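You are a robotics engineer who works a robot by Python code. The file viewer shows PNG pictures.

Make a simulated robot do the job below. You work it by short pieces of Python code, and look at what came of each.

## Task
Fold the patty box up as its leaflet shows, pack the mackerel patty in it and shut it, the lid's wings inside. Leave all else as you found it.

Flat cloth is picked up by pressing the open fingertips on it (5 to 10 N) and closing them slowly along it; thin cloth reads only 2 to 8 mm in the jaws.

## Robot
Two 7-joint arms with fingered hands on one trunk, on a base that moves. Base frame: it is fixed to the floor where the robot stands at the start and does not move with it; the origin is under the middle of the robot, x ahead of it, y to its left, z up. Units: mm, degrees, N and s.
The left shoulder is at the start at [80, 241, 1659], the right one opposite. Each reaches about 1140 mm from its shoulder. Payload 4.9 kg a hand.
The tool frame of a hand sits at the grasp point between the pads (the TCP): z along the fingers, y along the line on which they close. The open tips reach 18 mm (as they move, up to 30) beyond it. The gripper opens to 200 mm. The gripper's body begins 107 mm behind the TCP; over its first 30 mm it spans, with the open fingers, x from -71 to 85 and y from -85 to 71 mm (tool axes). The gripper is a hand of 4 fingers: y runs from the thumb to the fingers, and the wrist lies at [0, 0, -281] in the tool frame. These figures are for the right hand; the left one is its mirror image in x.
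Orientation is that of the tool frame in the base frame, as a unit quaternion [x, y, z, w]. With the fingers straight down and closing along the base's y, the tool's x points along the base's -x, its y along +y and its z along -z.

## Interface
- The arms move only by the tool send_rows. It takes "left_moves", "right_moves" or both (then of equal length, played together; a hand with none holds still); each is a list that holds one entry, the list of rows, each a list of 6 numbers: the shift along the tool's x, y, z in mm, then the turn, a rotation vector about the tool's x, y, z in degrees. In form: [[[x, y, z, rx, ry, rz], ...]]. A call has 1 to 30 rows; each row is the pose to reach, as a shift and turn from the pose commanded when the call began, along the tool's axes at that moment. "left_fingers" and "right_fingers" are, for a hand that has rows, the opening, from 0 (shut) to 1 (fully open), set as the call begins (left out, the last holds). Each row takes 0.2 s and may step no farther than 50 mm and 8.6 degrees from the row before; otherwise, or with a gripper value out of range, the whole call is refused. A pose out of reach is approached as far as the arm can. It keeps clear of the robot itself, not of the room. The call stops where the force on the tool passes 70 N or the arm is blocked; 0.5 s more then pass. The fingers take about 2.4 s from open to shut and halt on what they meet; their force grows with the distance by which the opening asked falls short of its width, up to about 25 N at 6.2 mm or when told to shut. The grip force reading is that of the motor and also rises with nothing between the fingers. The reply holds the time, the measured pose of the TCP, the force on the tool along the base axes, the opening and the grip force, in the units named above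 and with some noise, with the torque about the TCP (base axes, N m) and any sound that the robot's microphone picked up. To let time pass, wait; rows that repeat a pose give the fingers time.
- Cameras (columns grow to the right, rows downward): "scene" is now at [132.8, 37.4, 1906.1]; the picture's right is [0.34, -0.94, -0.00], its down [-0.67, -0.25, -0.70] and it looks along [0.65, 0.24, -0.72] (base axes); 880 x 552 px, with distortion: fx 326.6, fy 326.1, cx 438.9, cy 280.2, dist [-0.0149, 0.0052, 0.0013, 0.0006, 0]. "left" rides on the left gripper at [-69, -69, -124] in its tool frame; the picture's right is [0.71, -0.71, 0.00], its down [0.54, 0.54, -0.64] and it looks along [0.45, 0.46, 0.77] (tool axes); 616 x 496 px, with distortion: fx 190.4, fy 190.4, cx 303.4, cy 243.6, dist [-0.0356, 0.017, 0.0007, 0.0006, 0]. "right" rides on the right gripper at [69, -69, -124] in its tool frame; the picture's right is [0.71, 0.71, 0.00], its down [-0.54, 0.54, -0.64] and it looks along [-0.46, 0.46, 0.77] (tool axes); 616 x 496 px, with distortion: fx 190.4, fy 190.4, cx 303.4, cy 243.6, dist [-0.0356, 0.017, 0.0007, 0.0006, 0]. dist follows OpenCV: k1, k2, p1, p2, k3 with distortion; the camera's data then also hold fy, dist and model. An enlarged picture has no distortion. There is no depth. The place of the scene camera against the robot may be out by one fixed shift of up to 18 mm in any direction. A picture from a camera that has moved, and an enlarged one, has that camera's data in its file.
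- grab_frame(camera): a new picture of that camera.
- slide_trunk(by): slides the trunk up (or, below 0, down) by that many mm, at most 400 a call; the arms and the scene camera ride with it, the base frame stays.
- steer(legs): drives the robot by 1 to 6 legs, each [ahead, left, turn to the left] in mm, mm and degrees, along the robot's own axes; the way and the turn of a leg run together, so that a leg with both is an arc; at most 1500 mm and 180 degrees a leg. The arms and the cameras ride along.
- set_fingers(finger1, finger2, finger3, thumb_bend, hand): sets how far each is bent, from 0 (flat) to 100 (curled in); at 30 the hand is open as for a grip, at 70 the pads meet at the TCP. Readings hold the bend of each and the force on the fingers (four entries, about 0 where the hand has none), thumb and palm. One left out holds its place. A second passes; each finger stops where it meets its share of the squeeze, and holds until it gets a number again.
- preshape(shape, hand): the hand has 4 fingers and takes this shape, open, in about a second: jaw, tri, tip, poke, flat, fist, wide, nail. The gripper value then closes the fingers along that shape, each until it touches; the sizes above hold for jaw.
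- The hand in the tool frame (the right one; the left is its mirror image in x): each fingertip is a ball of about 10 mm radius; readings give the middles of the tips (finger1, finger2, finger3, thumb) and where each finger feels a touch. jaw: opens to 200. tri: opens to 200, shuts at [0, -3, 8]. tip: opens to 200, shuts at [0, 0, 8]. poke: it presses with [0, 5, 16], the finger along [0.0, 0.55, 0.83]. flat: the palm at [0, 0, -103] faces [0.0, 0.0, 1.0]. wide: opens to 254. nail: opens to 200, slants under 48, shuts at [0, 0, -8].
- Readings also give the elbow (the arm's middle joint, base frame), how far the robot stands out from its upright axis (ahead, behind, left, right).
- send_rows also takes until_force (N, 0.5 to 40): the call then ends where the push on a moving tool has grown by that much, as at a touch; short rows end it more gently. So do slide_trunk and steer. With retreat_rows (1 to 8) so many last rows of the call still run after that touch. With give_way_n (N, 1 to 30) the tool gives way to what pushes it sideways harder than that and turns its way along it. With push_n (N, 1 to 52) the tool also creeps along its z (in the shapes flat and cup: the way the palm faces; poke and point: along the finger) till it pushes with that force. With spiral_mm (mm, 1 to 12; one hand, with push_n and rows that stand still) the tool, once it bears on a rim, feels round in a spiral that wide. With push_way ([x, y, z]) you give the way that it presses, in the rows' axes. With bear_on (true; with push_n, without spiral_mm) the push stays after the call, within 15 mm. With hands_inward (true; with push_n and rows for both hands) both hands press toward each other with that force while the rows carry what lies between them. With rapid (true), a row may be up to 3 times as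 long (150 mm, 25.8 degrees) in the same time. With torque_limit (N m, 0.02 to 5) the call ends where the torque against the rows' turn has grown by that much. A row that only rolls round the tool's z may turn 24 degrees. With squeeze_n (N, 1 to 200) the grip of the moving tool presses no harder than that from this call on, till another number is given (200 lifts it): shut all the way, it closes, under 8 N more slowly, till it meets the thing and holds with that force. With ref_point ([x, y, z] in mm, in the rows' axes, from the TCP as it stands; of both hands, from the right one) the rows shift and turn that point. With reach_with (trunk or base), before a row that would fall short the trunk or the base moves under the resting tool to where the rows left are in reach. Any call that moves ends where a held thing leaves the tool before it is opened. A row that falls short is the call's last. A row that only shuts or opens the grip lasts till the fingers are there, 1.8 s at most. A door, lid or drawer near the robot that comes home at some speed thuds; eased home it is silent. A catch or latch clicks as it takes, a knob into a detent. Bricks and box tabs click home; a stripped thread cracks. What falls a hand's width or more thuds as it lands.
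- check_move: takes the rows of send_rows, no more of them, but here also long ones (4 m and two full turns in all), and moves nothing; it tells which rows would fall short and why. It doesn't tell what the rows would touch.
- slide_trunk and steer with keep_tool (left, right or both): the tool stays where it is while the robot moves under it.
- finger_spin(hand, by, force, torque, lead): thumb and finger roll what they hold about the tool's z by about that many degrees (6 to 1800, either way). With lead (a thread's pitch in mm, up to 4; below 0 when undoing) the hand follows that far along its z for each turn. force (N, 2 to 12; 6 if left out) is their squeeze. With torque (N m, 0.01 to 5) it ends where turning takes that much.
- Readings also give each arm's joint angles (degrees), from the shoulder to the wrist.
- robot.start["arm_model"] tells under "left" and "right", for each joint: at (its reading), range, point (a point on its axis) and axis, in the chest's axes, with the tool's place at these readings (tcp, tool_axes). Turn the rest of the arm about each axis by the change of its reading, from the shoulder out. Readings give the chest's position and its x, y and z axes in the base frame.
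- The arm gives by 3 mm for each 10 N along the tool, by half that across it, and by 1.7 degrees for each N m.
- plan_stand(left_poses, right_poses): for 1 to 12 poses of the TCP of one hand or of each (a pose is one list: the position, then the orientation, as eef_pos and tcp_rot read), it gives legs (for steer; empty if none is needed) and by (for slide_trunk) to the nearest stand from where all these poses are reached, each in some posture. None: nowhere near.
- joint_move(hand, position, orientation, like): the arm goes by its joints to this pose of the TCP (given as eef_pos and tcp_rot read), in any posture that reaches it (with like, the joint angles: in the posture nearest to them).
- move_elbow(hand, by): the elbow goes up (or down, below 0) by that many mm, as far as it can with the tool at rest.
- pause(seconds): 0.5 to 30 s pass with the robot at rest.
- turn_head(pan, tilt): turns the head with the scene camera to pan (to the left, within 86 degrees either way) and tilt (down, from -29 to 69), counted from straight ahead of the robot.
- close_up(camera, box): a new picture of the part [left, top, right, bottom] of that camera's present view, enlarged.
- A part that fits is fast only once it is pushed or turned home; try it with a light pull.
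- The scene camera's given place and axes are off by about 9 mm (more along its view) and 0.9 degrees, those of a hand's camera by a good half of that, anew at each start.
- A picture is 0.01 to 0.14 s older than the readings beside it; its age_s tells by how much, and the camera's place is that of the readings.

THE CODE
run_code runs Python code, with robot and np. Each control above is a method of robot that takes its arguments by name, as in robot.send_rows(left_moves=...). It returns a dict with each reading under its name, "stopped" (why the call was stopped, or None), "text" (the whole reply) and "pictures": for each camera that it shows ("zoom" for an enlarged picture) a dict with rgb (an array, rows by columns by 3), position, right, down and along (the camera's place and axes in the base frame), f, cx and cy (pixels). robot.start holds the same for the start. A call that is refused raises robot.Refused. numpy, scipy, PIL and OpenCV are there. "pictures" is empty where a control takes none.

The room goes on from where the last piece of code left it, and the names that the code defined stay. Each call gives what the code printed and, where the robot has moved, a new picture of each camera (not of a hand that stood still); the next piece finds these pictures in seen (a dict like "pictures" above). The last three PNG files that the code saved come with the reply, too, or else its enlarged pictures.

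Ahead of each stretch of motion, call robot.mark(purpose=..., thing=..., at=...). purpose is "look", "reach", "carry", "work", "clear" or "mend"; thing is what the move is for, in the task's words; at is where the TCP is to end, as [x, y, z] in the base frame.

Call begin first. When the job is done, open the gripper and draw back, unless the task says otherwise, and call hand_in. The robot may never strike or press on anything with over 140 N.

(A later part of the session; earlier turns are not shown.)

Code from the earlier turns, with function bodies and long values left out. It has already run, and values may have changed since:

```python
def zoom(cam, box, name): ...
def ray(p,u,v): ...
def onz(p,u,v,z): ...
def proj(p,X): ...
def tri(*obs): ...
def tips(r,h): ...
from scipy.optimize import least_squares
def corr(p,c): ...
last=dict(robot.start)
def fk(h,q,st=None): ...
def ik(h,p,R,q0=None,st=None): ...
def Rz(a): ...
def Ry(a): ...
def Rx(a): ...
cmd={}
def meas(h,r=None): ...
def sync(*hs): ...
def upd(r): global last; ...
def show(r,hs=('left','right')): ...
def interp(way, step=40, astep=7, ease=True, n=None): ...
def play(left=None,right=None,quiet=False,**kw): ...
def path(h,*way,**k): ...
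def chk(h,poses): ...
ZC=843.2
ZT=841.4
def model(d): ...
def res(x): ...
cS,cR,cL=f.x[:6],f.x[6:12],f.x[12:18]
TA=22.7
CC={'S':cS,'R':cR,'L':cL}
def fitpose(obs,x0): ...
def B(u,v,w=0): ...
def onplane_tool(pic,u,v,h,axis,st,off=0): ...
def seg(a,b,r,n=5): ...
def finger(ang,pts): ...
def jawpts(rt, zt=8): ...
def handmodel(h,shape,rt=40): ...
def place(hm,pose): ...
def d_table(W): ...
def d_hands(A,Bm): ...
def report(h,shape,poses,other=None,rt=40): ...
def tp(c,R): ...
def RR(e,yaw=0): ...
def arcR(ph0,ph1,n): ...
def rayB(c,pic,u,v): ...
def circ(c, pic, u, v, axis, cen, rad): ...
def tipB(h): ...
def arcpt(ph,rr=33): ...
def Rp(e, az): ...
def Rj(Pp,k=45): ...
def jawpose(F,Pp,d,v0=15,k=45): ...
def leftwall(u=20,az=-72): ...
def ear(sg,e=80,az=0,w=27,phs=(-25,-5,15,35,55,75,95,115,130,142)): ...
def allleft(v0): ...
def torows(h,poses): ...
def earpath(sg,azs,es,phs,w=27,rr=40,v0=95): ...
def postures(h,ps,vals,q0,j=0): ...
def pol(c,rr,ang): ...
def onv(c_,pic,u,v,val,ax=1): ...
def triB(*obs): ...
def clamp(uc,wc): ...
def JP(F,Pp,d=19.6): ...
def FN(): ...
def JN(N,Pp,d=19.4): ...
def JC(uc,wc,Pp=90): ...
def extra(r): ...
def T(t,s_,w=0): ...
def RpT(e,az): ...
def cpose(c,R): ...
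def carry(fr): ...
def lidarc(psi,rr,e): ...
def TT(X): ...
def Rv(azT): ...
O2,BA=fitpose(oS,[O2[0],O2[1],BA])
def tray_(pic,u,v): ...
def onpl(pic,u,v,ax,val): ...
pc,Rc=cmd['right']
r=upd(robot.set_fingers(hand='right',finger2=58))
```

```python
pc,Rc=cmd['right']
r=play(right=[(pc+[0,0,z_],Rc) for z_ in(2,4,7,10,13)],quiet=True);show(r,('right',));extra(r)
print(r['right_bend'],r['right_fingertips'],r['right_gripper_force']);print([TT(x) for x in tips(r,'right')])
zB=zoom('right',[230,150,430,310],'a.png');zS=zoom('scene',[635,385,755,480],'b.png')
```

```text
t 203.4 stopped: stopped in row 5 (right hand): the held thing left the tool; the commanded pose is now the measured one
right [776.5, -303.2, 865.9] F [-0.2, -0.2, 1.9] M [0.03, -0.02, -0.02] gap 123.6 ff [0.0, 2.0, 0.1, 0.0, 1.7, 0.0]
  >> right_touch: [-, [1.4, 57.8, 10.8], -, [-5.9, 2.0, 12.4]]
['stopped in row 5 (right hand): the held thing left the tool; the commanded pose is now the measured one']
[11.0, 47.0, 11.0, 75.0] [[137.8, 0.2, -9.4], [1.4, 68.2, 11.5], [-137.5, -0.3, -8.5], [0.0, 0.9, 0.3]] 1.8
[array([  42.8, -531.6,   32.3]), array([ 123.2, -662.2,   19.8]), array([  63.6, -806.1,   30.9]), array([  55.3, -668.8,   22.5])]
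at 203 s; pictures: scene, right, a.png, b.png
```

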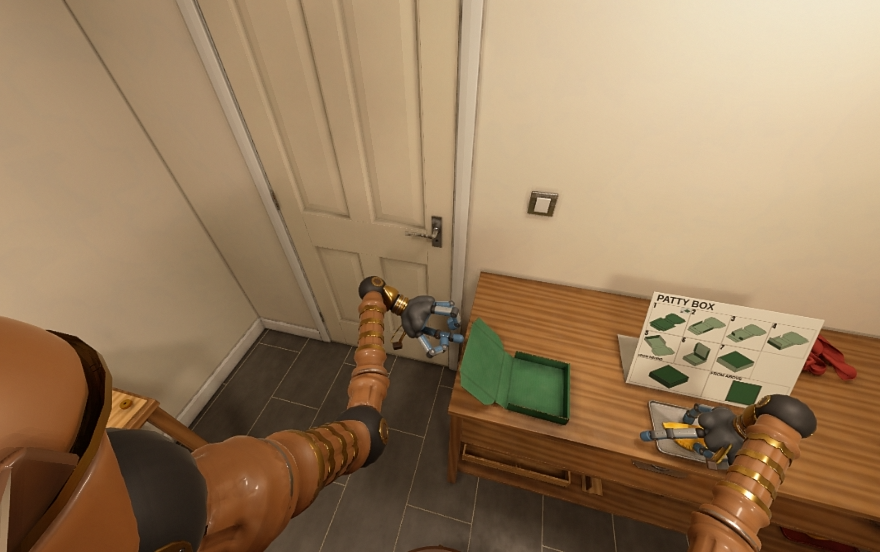

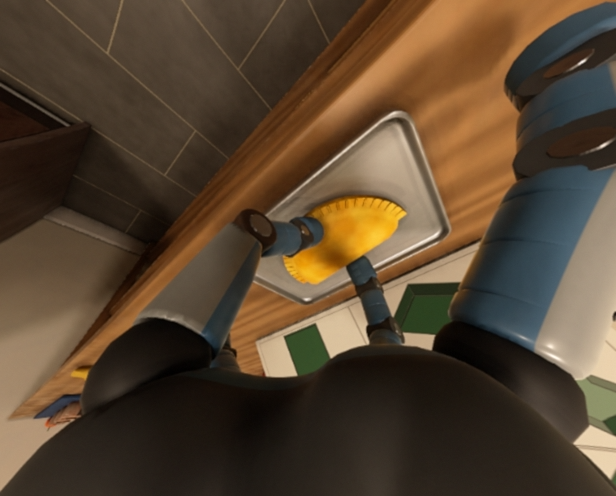

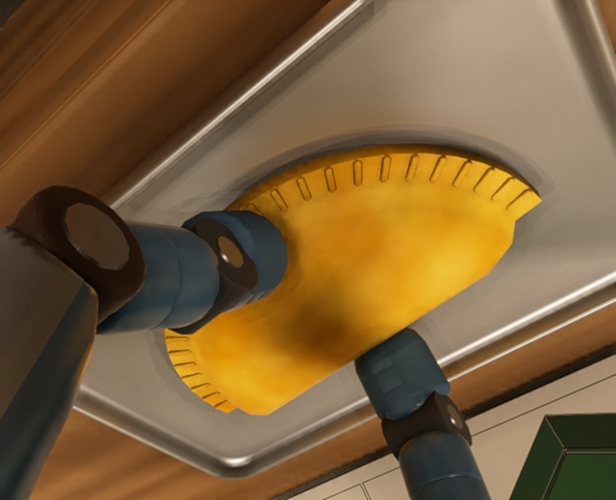

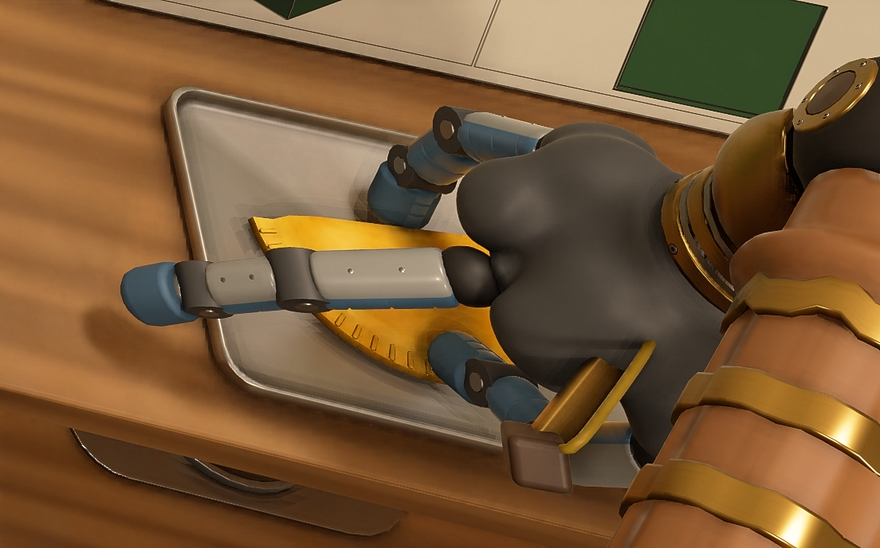

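```python
print(triB(('S',zS,250,218),('R',zB,541,200)) if 'R' in CC else CC.keys())
X,e=tri((corr(zS,cS),250,218),(corr(zB,cR),541,200));print(TT(X),e)
r=upd(robot.pause(seconds=0.5));show(r,('right',));extra(r)
print(r['right_bend'],r['right_fingertips'],r['right_gripper_force']);print([TT(x) for x in tips(r,'right')])
zB=zoom('right',[230,150,430,310],'a.png');zS=zoom('scene',[635,385,755,480],'b.png')
```

```text
(array([-263.1,   11.7,    9.3]), array([0.6, 0.6]))
[ 109.8 -594.7    9.3] [0.6424697814105009, 0.6424697814106032]
t 203.9 stopped: None
right [776.9, -303.3, 868.8] F [0.3, 0.8, 3.5] M [-0.02, -0.01, -0.01] gap 123.6 ff [0.0, 3.5, 0.0, 0.0, 5.6, 0.0]
  >> right_touch: [-, [0.5, 57.4, 12.5], -, [-5.3, 2.2, 13.0]]
[]
[11.0, 47.0, 11.0, 76.0] [[137.8, 0.2, -9.4], [1.3, 65.0, 12.1], [-137.5, -0.3, -8.5], [-0.5, 2.1, 0.8]] 4.9
[array([  43.1, -531.8,   35.2]), array([ 120.4, -662.8,   21.7]), array([  63.9, -806.4,   33.8]), array([  56.9, -669.5,   25.1])]
at 204 s; pictures: scene, a.png, b.png
```

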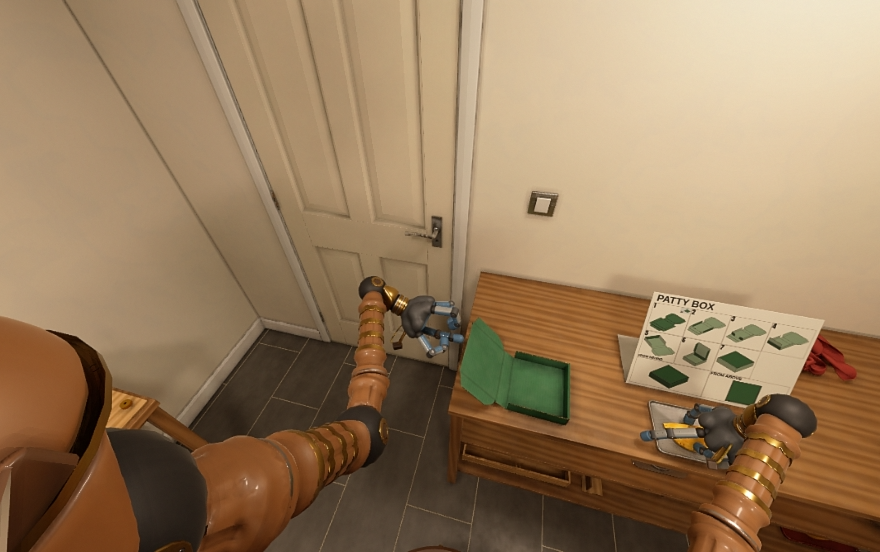

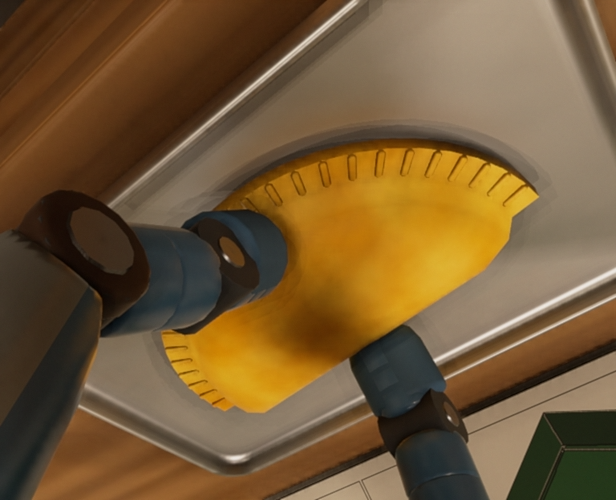

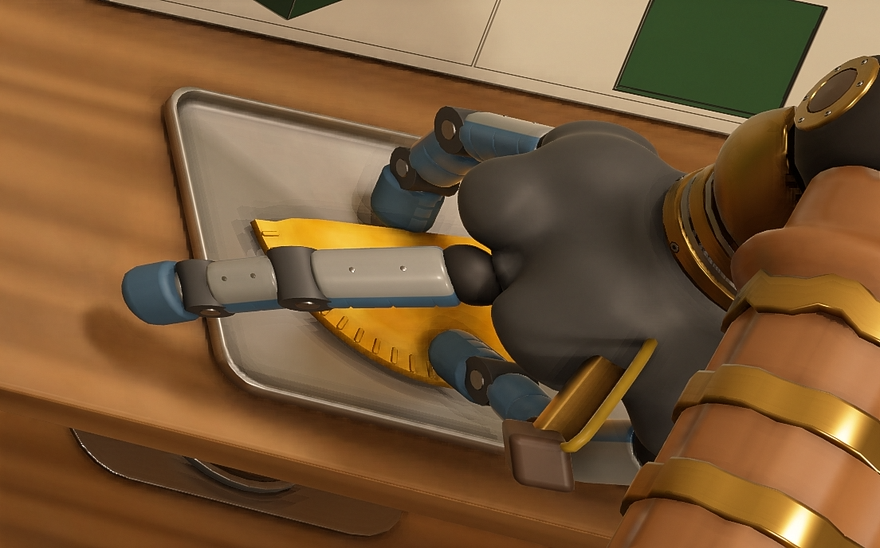

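```python
sync('right');p0,R0=cmd['right']
dT=Rz(TA+4)@np.array([1,0,0])
robot.mark(purpose='mend',thing='mackerel patty',at=[float(x) for x in p0+21*dT])
r=play(right=[(p0+k*dT+[0,0,-z_],R0) for k,z_ in((3,0.5),(8,1),(13,1.5),(18,2),(21,2))],quiet=True);show(r,('right',));extra(r)
print(r['right_bend'],r['right_fingertips']);print([TT(x) for x in tips(r,'right')])
r=upd(robot.set_fingers(hand='right',finger2=41));show(r,('right',));extra(r)
print(r['right_bend'],r['right_fingertips']);print([TT(x) for x in tips(r,'right')])
zB=zoom('right',[230,150,430,310],'a.png');zS=zoom('scene',[635,385,755,480],'b.png')
```

```text
t 205.2 stopped: None
right [795.8, -295.4, 868.7] F [-2.9, -2.5, 9.5] M [-0.09, 0.06, -0.02] gap 123.6 ff [0.0, 3.4, 0.0, 0.0, 12.9, 0.0]
  >> right_touch: [-, [1.0, 56.3, 11.9], -, [-5.7, 1.0, 12.9]]
[]
[11.0, 47.0, 11.0, 76.0] [[137.8, 0.2, -9.4], [0.6, 64.8, 10.5], [-137.5, -0.3, -8.5], [0.3, 0.4, 0.7]]
[array([  64.1, -531.8,   34.7]), array([ 140.6, -663.7,   22.9]), array([  84.1, -806.4,   34.1]), array([  75.7, -668.8,   24.9])]
t 206.3 stopped: None
right [793.4, -294.8, 866.7] F [-2.4, -3.0, 6.5] M [-0.04, 0.0, -0.04] gap 123.6 ff [0.0, 0.0, 0.0, 0.0, 7.1, 0.1]
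  >> right_touch: [-, -, -, [-5.5, 4.0, 11.1]]
[]
[11.0, 41.0, 11.0, 76.0] [[137.8, 0.2, -9.4], [1.3, 81.1, 11.1], [-137.5, -0.3, -8.5], [-0.4, 3.2, -0.5]]
[array([  61.8, -530.3,   33. ]), array([ 154.7, -660.2,   22.5]), array([  82.3, -804.9,   31.8]), array([  76.3, -667.8,   24.4])]
at 206 s; pictures: scene, right, a.png, b.png
```

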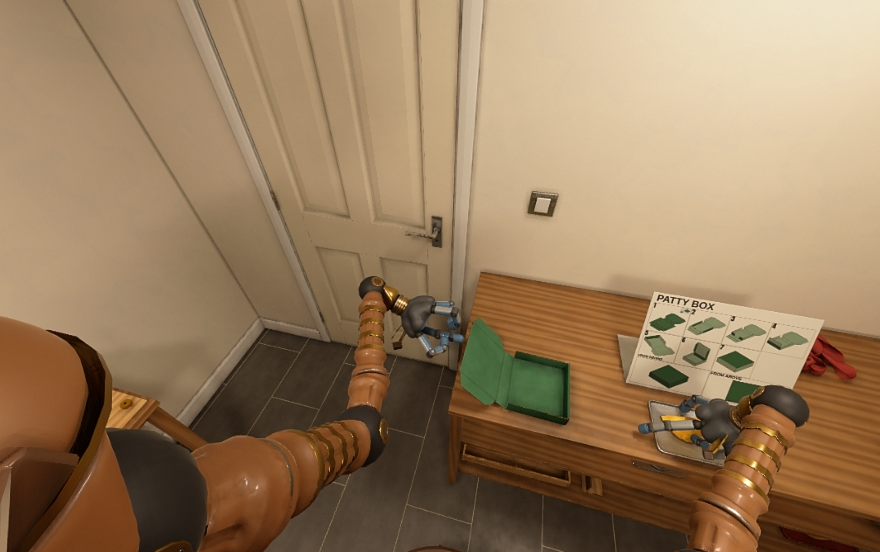

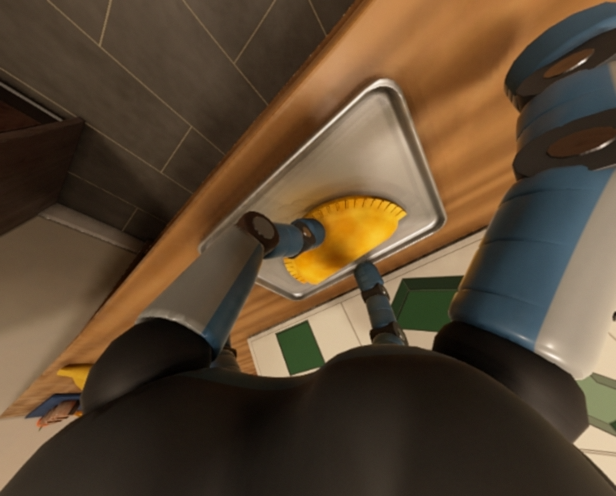

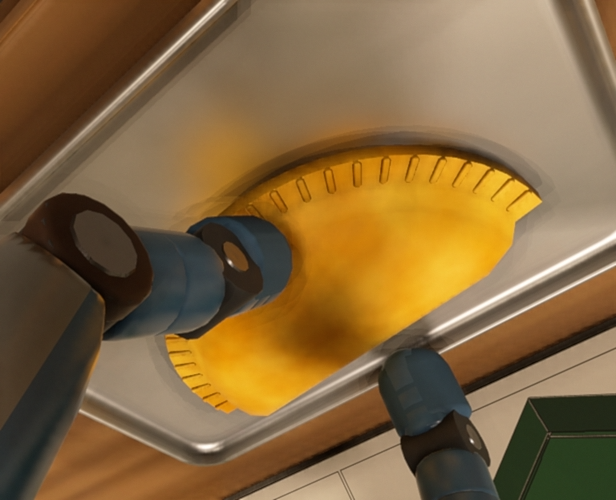

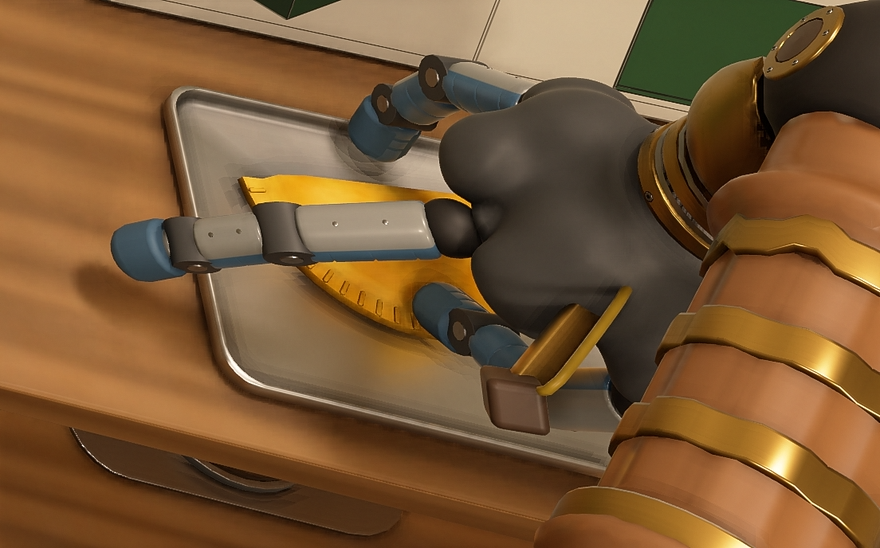

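```python
X,e=tri((corr(zS,cS),239,178),(corr(zB,cR),542,200));print(TT(X),e)
sync('right');p0,R0=cmd['right']
Rpin=RpT(97.5,4.0)
f2T=T(145,-664,0.9+11.3)
hover=f2T-Rpin@np.array([0,-3,-1])+[0,0,46]
way=interp([(p0,R0),(p0+[0,0,14],R0),(hover,Rpin)],step=22,astep=4)
chk('right',way)
robot.mark(purpose='mend',thing='mackerel patty',at=[float(x) for x in hover])
r=play(right=way,quiet=True);show(r,('right',));extra(r)
r=upd(robot.set_fingers(hand='right',finger2=78,thumb_bend=35))
r=upd(robot.pause(seconds=1.5))
print(r['right_bend'],r['right_fingertips'],r['right_joint angles']);print([TT(x) for x in tips(r,'right')])
zB=zoom('right',[170,110,410,300],'a.png');zS=zoom('scene',[635,385,755,480],'b.png')
```

```text
[ 130.2 -594.6    7.9] [0.31937921631213306, 0.31937921631242727]
every row is in reach
right fingertips at the last pose, as now bent (base frame): [[802.0, -138.0, 907.0], [933.0, -226.0, 877.0], [926.0, -385.0, 907.0], [865.0, -261.0, 898.0]]
t 208.1 stopped: None
right [861.4, -260.9, 897.3] F [-1.4, -0.2, 0.2] M [0.0, 0.0, 0.01] gap 123.6 ff [0.1, 0.7, 0.1, 0.0, 0.1, 0.0]
  >> right_touch: [-, [-0.9, 103.2, -13.1], -, -]
[]
[11.0, 47.0, 11.0, 36.0] [[137.8, 0.2, -9.4], [0.9, 68.6, 7.5], [-137.5, -0.3, -8.5], [0.3, -99.7, 7.7]] [18.5, 42.9, 2.5, 44.5, -5.4, -93.7, -30.6]
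[array([ 140.9, -526.6,   64.5]), array([ 216. , -658.4,   38.3]), array([ 159.9, -801.3,   62.9]), array([  49.7, -671. ,   60.4])]
at 212 s; pictures: scene, right, a.png, b.png
```

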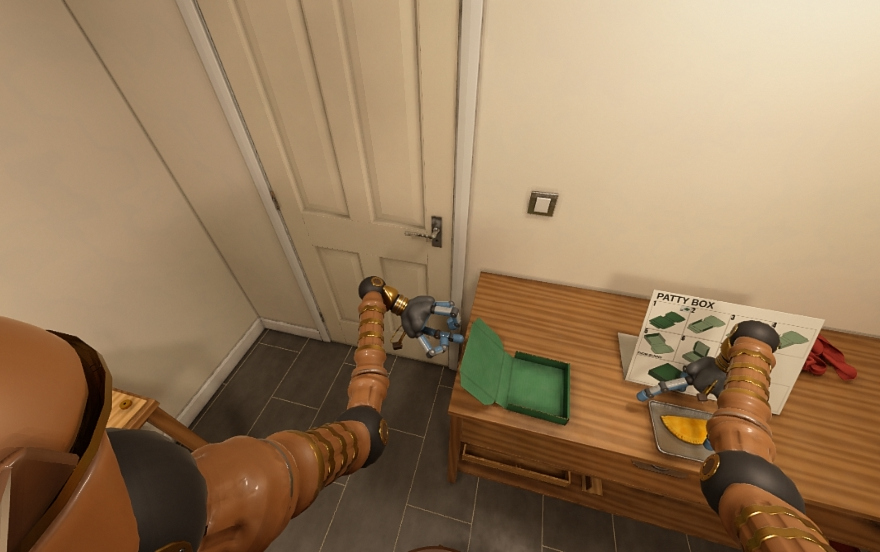

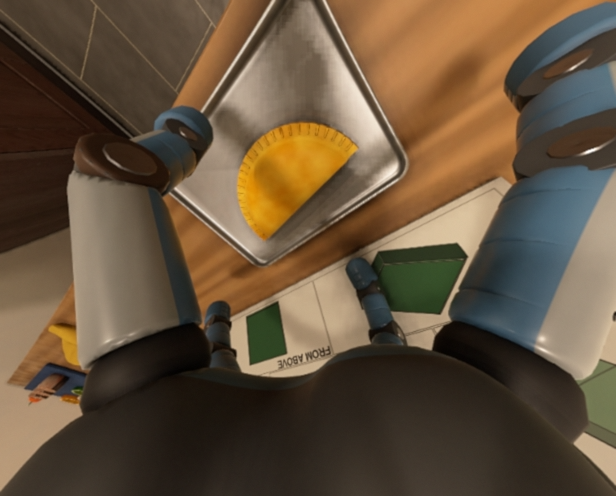

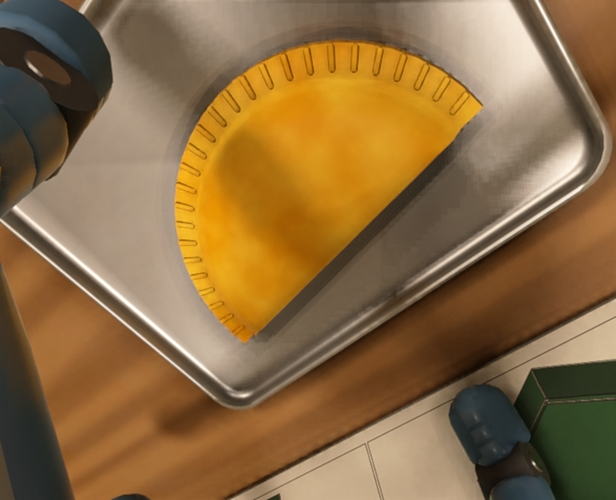

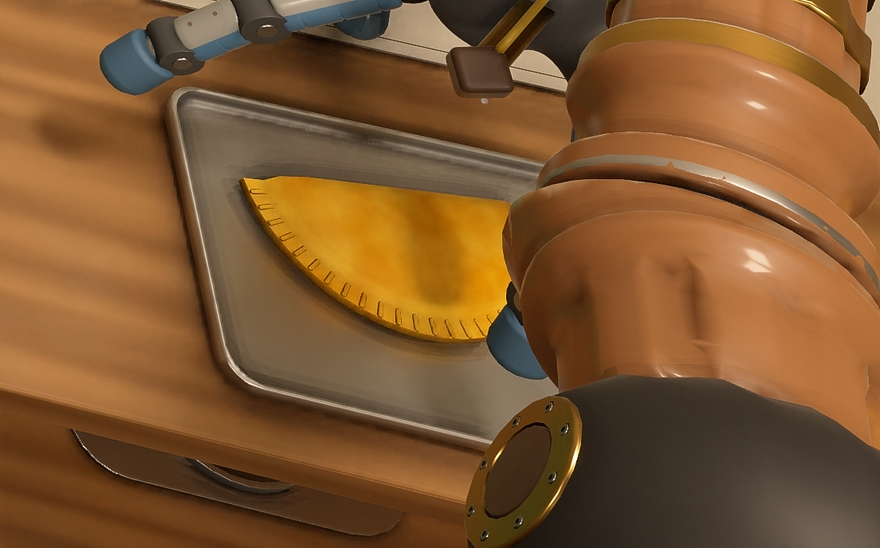

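```python
r=upd(robot.set_fingers(hand='right',finger2=78))
print(r['right_bend'],r['right_fingertips'])
r=upd(robot.pause(seconds=1.2))
print(r['right_bend'],r['right_fingertips'],r['right_joint angles']);print([TT(x) for x in tips(r,'right')])
pts=[(482,106),(440,66),(400,50),(330,41),(270,55),(220,92),(190,135),(176,200),(185,260),(210,305),(244,343)]
Pq=np.array([TT(onz(corr(zB,cR),u,v,844.1+6)) for u,v in pts]);print(Pq[:,:2])
f=least_squares(lambda x:np.linalg.norm(Pq[:,:2]-x[:2],axis=1)-x[2],[135,-667,66]);print(f.x,f.fun.round(1))
print('leaflet edge',TT(onz(corr(zB,cR),616,283,ZT)),TT(onz(corr(zB,cR),225,499,ZT)))
```

```text
[11.0, 55.0, 11.0, 36.0] [[137.8, 0.2, -9.4], [-0.6, 44.5, 12.0], [-137.5, -0.3, -8.5], [-0.2, -100.8, 8.0]]
[11.0, 72.0, 11.0, 36.0] [[137.8, 0.2, -9.4], [0.5, 9.5, 2.2], [-137.5, -0.3, -8.5], [-0.2, -100.8, 8.0]] [18.5, 42.9, 2.5, 44.5, -5.4, -93.7, -30.6]
[array([ 140.9, -526.6,   64.5]), array([ 158.3, -663. ,   51.4]), array([ 159.9, -801.3,   62.9]), array([  48.6, -671.5,   60.3])]
[[ 130.8 -593.5]
 [ 112.4 -597.5]
 [ 100.7 -604.5]
 [  84.3 -619.9]
 [  74.4 -637.4]
 [  70.6 -658.4]
 [  72.5 -677.4]
 [  83.9 -700.6]
 [ 102.2 -718.2]
 [ 123.1 -726.5]
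 [ 146.4 -729.3]]
[ 138.8431713  -660.79005074   68.20095379] [-0.4  0.4 -0.2 -0.   0.4  0.1  0.2 -0.4 -0.1 -0.6  0.7]
leaflet edge [ 224.2 -586.5   -1.8] [ 223.5 -835.9   -1.8]
at 214 s; pictures: scene
```

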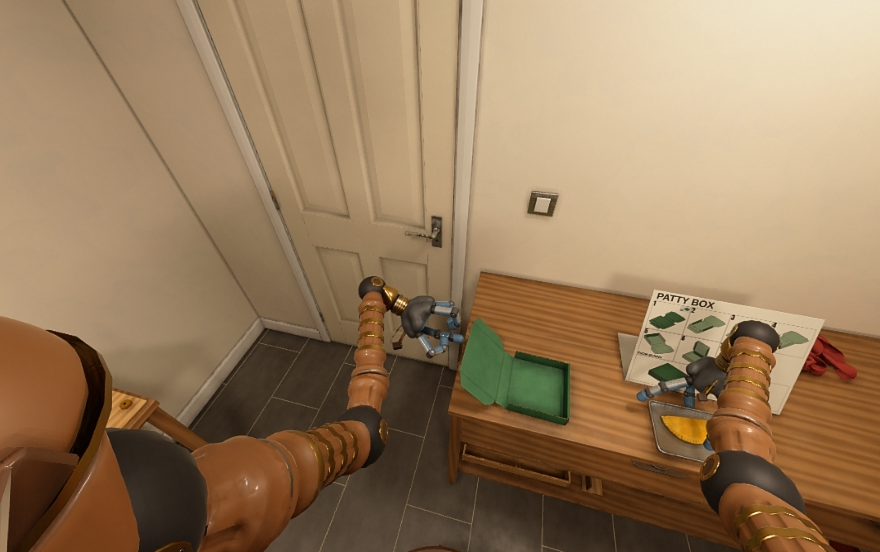

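```python
r=upd(robot.pause(seconds=0.6))
print(r['right_bend'],r['right_fingertips']);print([TT(x) for x in tips(r,'right')])
for u,v in[(240,180),(440,341)]: print(TT(onz(corr(zS,cS),u,v,844.1+6)))
X,e=tri((corr(zS,cS),240,180),(corr(zB,cR),482,106));print(TT(X),e)
```

```text
[11.0, 77.0, 11.0, 36.0] [[137.8, 0.2, -9.4], [0.0, -5.2, -5.0], [-137.5, -0.3, -8.5], [-0.2, -100.8, 8.0]]
[array([ 140.9, -526.6,   64.5]), array([ 144.8, -664.5,   60.4]), array([ 159.9, -801.3,   62.9]), array([  48.6, -671.5,   60.3])]
[ 129.8 -594.7    6.9]
[  70.3 -668.6    6.9]
[ 130.  -593.9    7.8] [0.7153295294621497, 0.7153295294623663]
at 215 s; pictures: scene
```

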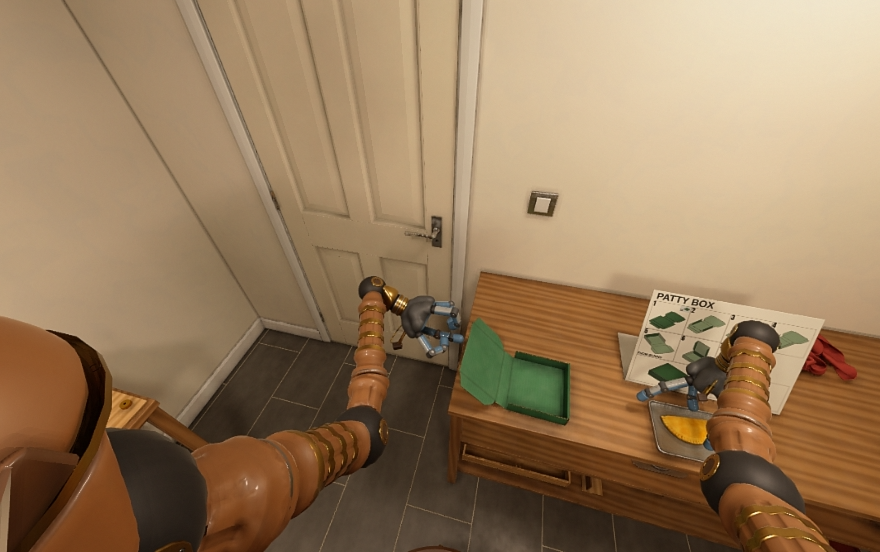

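```python
sync('right');ft=np.array(last['right_fingertips'])
Rpin=RpT(96.5,6.0)
c2=T(137+12*np.cos(np.radians(6)),-663.5+12*np.sin(np.radians(6)),1.2+10.8)
goal=c2-Rpin@ft[1]
print(TT(goal+Rpin@ft[3]),TT(goal+Rpin@ft[0]))
way=interp([cmd['right'],(goal+[0,0,28],Rpin),(goal+[0,0,5],Rpin)],step=8,ease=False)+[(goal+[0,0,z_],Rpin) for z_ in(3,2,1,0,-1,-2,-3,-4,-2.5)]
robot.mark(purpose='reach',thing='mackerel patty',at=[float(x) for x in goal])
r=play(right=way,until_force=1.5,retreat_rows=1,quiet=True);show(r,('right',));extra(r)
print(r['right_bend'],r['right_fingertips']);print([TT(x) for x in tips(r,'right')])
zB=zoom('right',[150,110,410,320],'a.png');zS=zoom('scene',[635,385,755,480],'b.png')
```

```text
[  53.  -672.5    9.9] [ 140.4 -524.6   15.8]
t 219.2 stopped: None
right [865.9, -259.2, 850.4] F [0.4, -0.1, -0.1] M [-0.01, 0.02, -0.01] gap 161.0 ff [0.0, 0.0, 0.1, 0.0, 0.0, 0.1]
  >> a touch in row 14; it went on from row 15
['a touch in row 14; it went on from row 15']
[11.0, 78.0, 11.0, 35.0] [[137.8, 0.2, -9.4], [0.1, -7.2, -5.9], [-137.5, -0.3, -8.5], [0.3, -108.0, 6.5]]
[array([ 141.3, -525.6,   17. ]), array([ 147.4, -663.4,   13.9]), array([ 168.2, -799.6,   15.2]), array([  46.3, -673.3,   12.8])]
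at 219 s; pictures: scene, right, a.png, b.png
```

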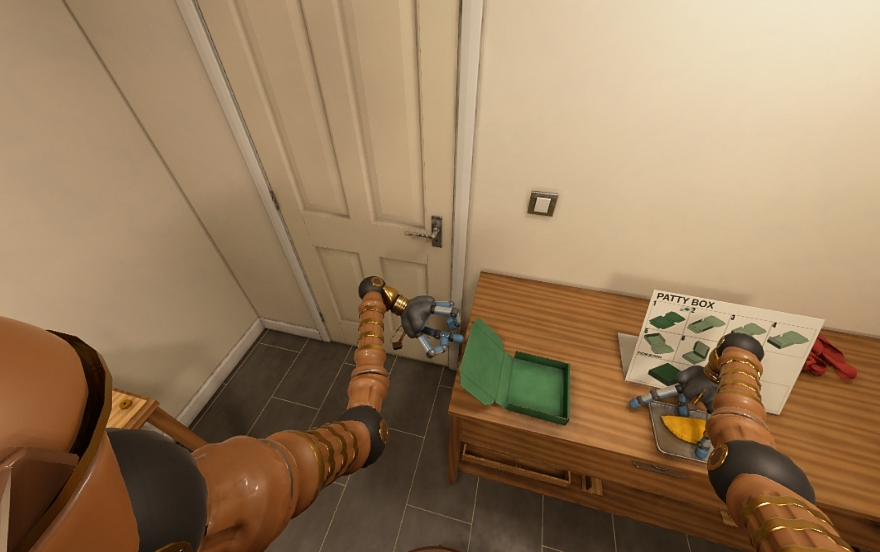

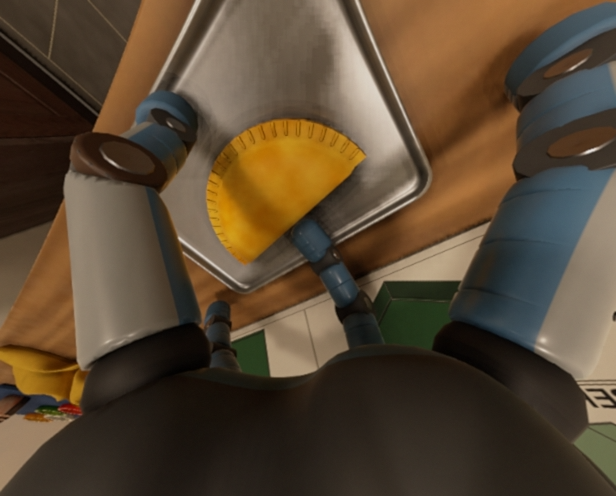

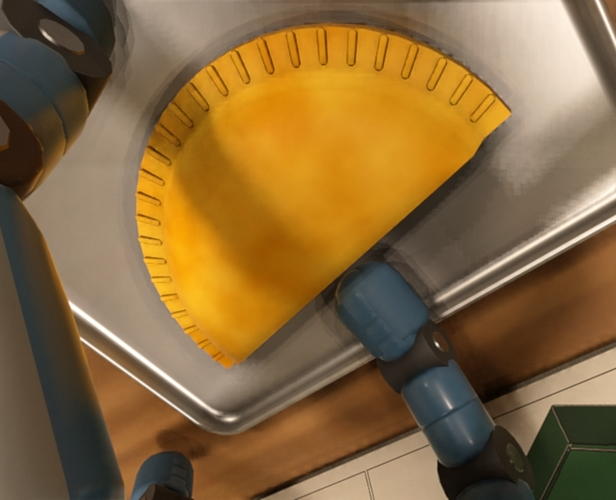

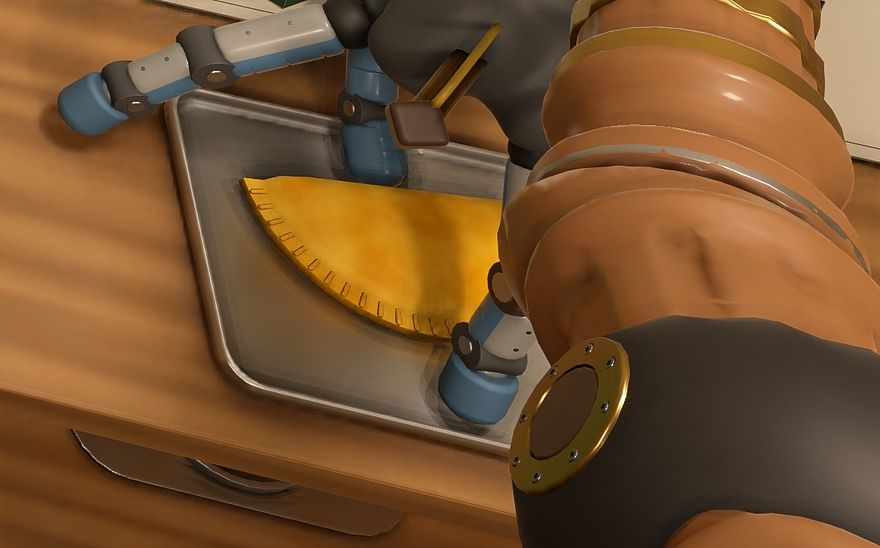

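```python
pc,Rc=cmd['right'];sync('right');p0,R0=cmd['right']
r=play(right=[(p0+[0,0,2],R0)],quiet=True)
r=upd(robot.set_fingers(hand='right',thumb_bend=52));show(r,('right',));extra(r)
print(r['right_bend'],r['right_fingertips'],r['right_gripper_force']);print([TT(x) for x in tips(r,'right')])
r=upd(robot.pause(seconds=1.0));show(r,('right',));extra(r)
print(r['right_bend'],r['right_fingertips'],r['right_gripper_force']);print([TT(x) for x in tips(r,'right')])
zB=zoom('right',[150,110,410,320],'a.png');zS=zoom('scene',[635,385,755,480],'b.png')
```

```text
t 221.0 stopped: None
right [865.1, -259.1, 856.0] F [-3.3, -1.6, 8.2] M [-0.04, 0.05, 0.02] gap 144.8 ff [0.0, 19.8, 0.0, 0.1, 19.3, 0.0]
  >> right_touch: [-, [0.0, -5.8, 0.3], -, [-1.1, -70.3, 9.9]]
[]
[11.0, 75.0, 11.0, 45.0] [[137.8, 0.2, -9.4], [0.1, 0.7, -2.0], [-137.5, -0.3, -8.5], [-1.2, -77.8, 9.8]] 19.4
[array([ 140.6, -525.2,   22.2]), array([ 154. , -662.2,   14.7]), array([ 167.5, -799.2,   21.2]), array([  75.2, -671.4,   11.8])]
t 222.0 stopped: None
right [865.2, -259.0, 856.0] F [-2.4, -2.2, 8.7] M [-0.03, 0.07, 0.01] gap 144.8 ff [0.1, 19.5, 0.1, 0.0, 19.3, 0.0]
  >> right_touch: [-, [0.3, -6.3, -0.7], -, [-0.3, -71.2, 10.5]]
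[]
[11.0, 75.0, 11.0, 45.0] [[137.8, 0.2, -9.4], [0.1, 0.7, -2.0], [-137.5, -0.3, -8.5], [-1.2, -77.8, 9.8]] 19.6
[array([ 140.7, -525.1,   22.2]), array([ 154.2, -662.2,   14.7]), array([ 167.7, -799.1,   21.2]), array([  75.4, -671.4,   11.8])]
at 222 s; pictures: scene, right, a.png, b.png
```

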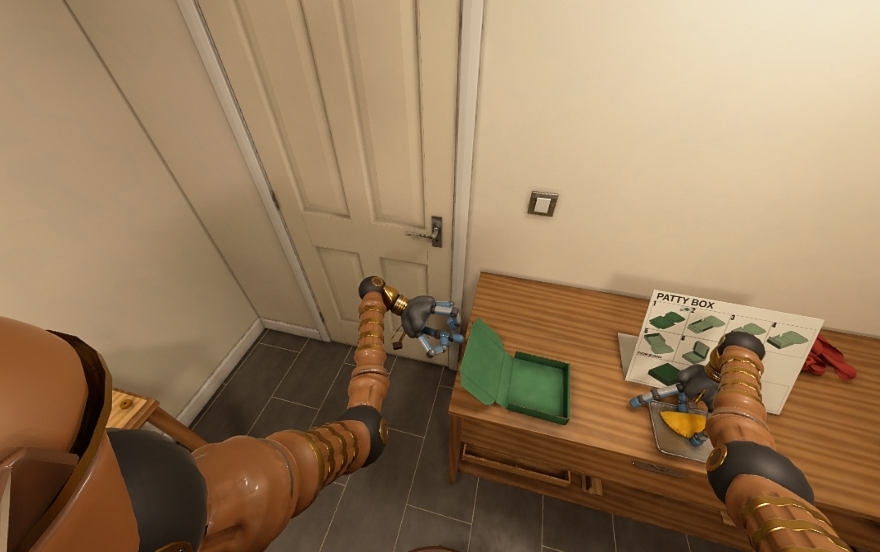

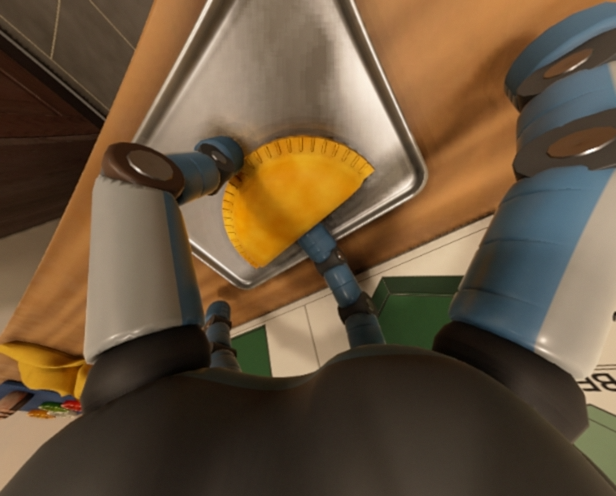

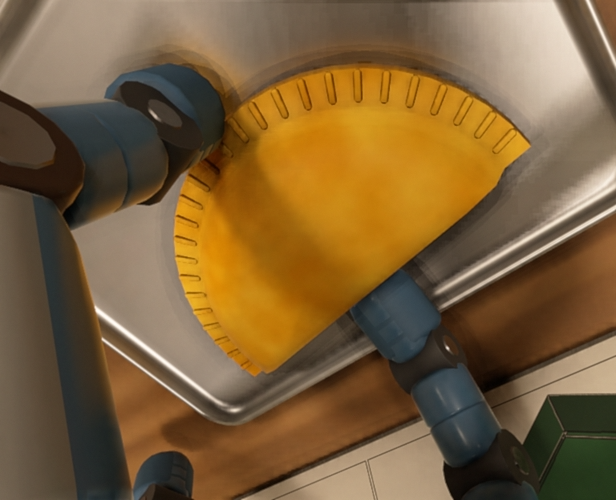

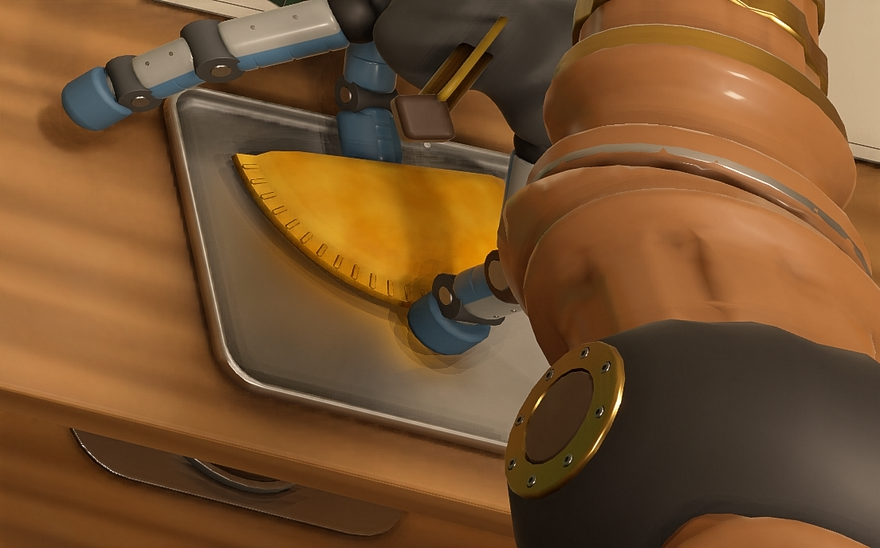

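```python
pc,Rc=cmd['right']
robot.mark(purpose='carry',thing='mackerel patty',at=[float(x) for x in B(120,0,12)])
r=play(right=[(pc+[0,0,z_],Rc) for z_ in(3,7,12,17,21)],quiet=True);show(r,('right',));extra(r)
print(r['right_bend'],r['right_fingertips'],r['right_gripper_force']);print([TT(x) for x in tips(r,'right')])
zB=zoom('right',[150,110,410,320],'a.png');zS=zoom('scene',[635,385,755,480],'b.png');zX=zoom('scene',[440,300,600,440],'c.png')
```

```text
t 223.5 stopped: None
right [867.5, -258.8, 873.7] F [-0.1, 0.0, -1.2] M [0.0, 0.01, -0.01] gap 141.2 ff [0.0, 14.8, 0.0, 0.1, 13.8, 0.0]
  >> right_touch: [-, [-1.0, 2.3, 6.3], -, [-0.2, -63.7, 11.4]]
[]
[11.0, 71.0, 11.0, 47.0] [[137.8, 0.2, -9.4], [-1.3, 9.5, 4.5], [-137.5, -0.3, -8.5], [0.2, -71.3, 10.6]] 14.4
[array([ 142.9, -525.8,   39.8]), array([ 164.5, -663.5,   25. ]), array([ 169.9, -799.8,   39. ]), array([  83.8, -670.1,   27.8])]
at 223 s; pictures: scene, right, a.png, b.png, c.png
```

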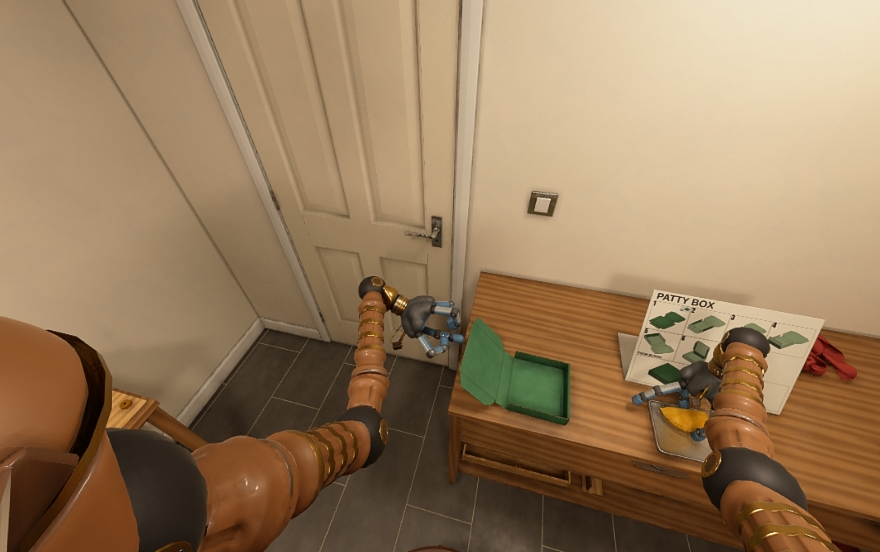

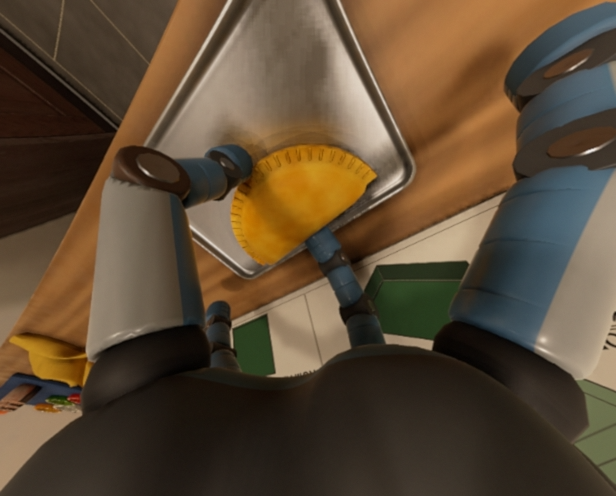

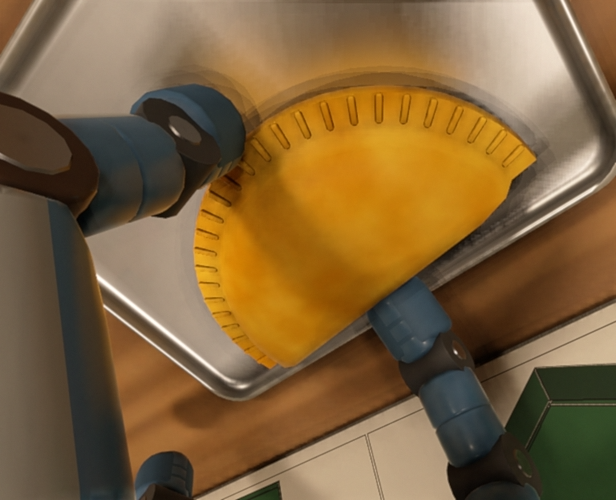

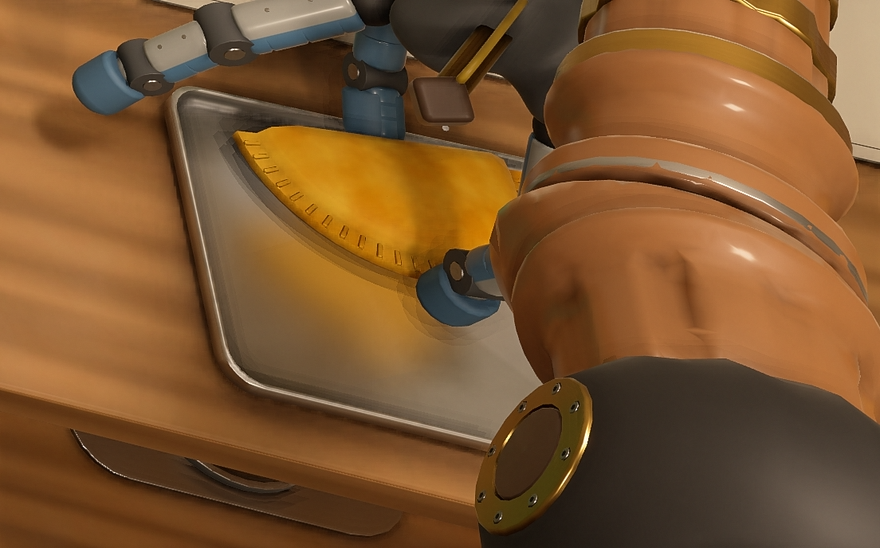

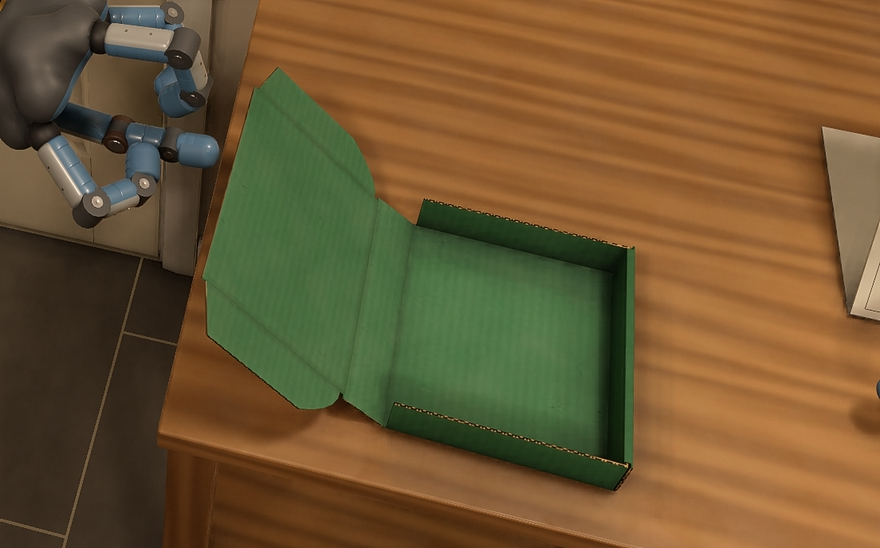

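```python
for u,v,w in[(630,464,43),(634,247,43),(394,403,41),(424,199,41),(387,426,0)]:
    print((Rz(-BA)@(onz(corr(zX,cS),u,v,ZC+w)-O2)).round(1))
X,e=tri((corr(zS,cS),233,133),(corr(zB,cR),537,158));print('corner',TT(X),e)
sync('right');p0,R0=cmd['right']
azB=BA-TA
Rend=RpT(92.5,azB)
ft=np.array(last['right_fingertips'])
goal=B(133,0,13.5)-Rend@ft[1]
print('goal',goal,TT(goal),TT(p0))
tg=TT(goal)
wp=[(p0,R0),(T(135,-650,62),RpT(96,10)),(T(112,-540,82),RpT(95,32)),(T(112,-400,86),RpT(94,58)),(T(tg[0]-3,tg[1]-35,84),RpT(93,azB-4)),(goal+[0,0,55],Rend),(goal+[0,0,22],Rend)]
way=interp(wp,step=26,astep=5.5);print(len(way));chk('right',way)
print([TT(p+R@ft[2]).round(0).tolist() for p,R in way[::2]])
```

```text
[ 0.6 89.9 43. ]
[ -1.1 -90.   43. ]
[165.2  90.9  41. ]
[164.7 -89.7  41. ]
[164.6  89.6   0. ]
corner [ 152.2 -593.1   13.3] [0.9251050104473727, 0.9251050104475554]
goal [673.05401337 152.54279759 861.61010118] [ 134.8 -208.5   18.4] [ 155.5 -663.1   30.5]
22
every row is in reach
right fingertips at the last pose, as now bent (base frame): [[541.0, 104.0, 891.0], [668.0, 161.0, 877.0], [799.0, 202.0, 891.0], [695.0, 86.0, 875.0]]
[[167.0, -795.0, 49.0], [165.0, -762.0, 74.0], [177.0, -706.0, 83.0], [188.0, -647.0, 91.0], [205.0, -584.0, 92.0], [220.0, -518.0, 93.0], [234.0, -451.0, 94.0], [249.0, -384.0, 94.0], [260.0, -316.0, 93.0], [269.0, -249.0, 90.0], [272.0, -214.0, 61.0]]
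at 223 s; pictures: scene
```

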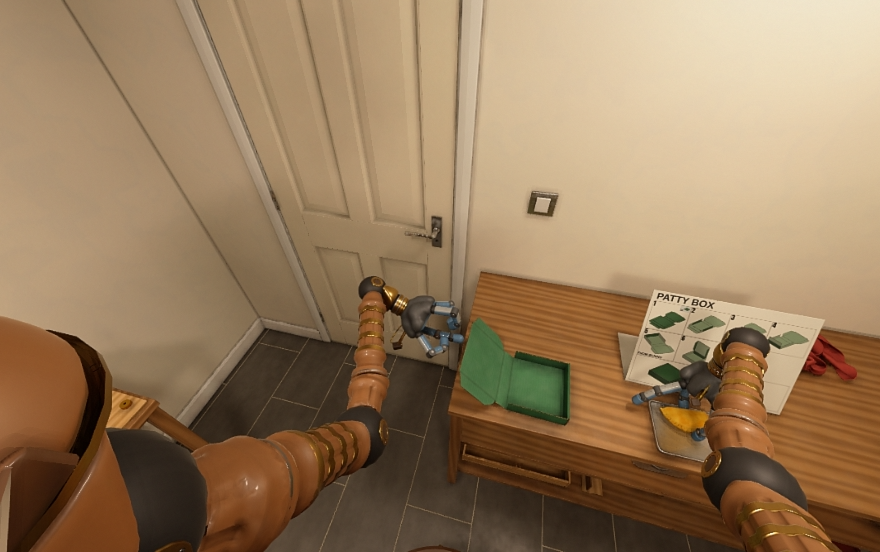

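```python
robot.mark(purpose='carry',thing='mackerel patty',at=[float(x) for x in goal])
r=play(right=way,quiet=True);show(r,('right',));extra(r)
def tB(h='right'): return [(Rz(-BA)@(x-O2)).round(1).tolist() for x in tips(last,h)]
print(r['right_bend'],r['right_fingertips'],r['right_gripper_force'],r['right_joint angles']);print(tB())
zB=zoom('right',[130,90,450,350],'a.png');zX=zoom('scene',[440,300,600,440],'c.png')
```

```text
t 228.8 stopped: None
right [670.5, 152.7, 880.8] F [1.0, 0.6, -2.2] M [0.0, -0.01, 0.01] gap 141.1 ff [0.1, 14.3, 0.1, 0.1, 13.3, 0.1]
  >> right_touch: [-, [-1.1, 2.7, 6.5], -, [-0.6, -63.8, 12.2]]
[]
[11.0, 71.0, 11.0, 48.0] [[137.8, 0.2, -9.4], [-1.3, 9.5, 4.5], [-137.5, -0.3, -8.5], [0.1, -70.1, 10.1]] 14.0 [-5.6, 25.3, -20.5, 73.7, 6.3, -98.4, -69.1]
[[125.2, 141.4, 47.7], [134.1, 2.4, 32.7], [125.0, -133.9, 45.3], [54.3, 3.7, 30.4]]
at 229 s; pictures: scene, right, a.png, c.png
```

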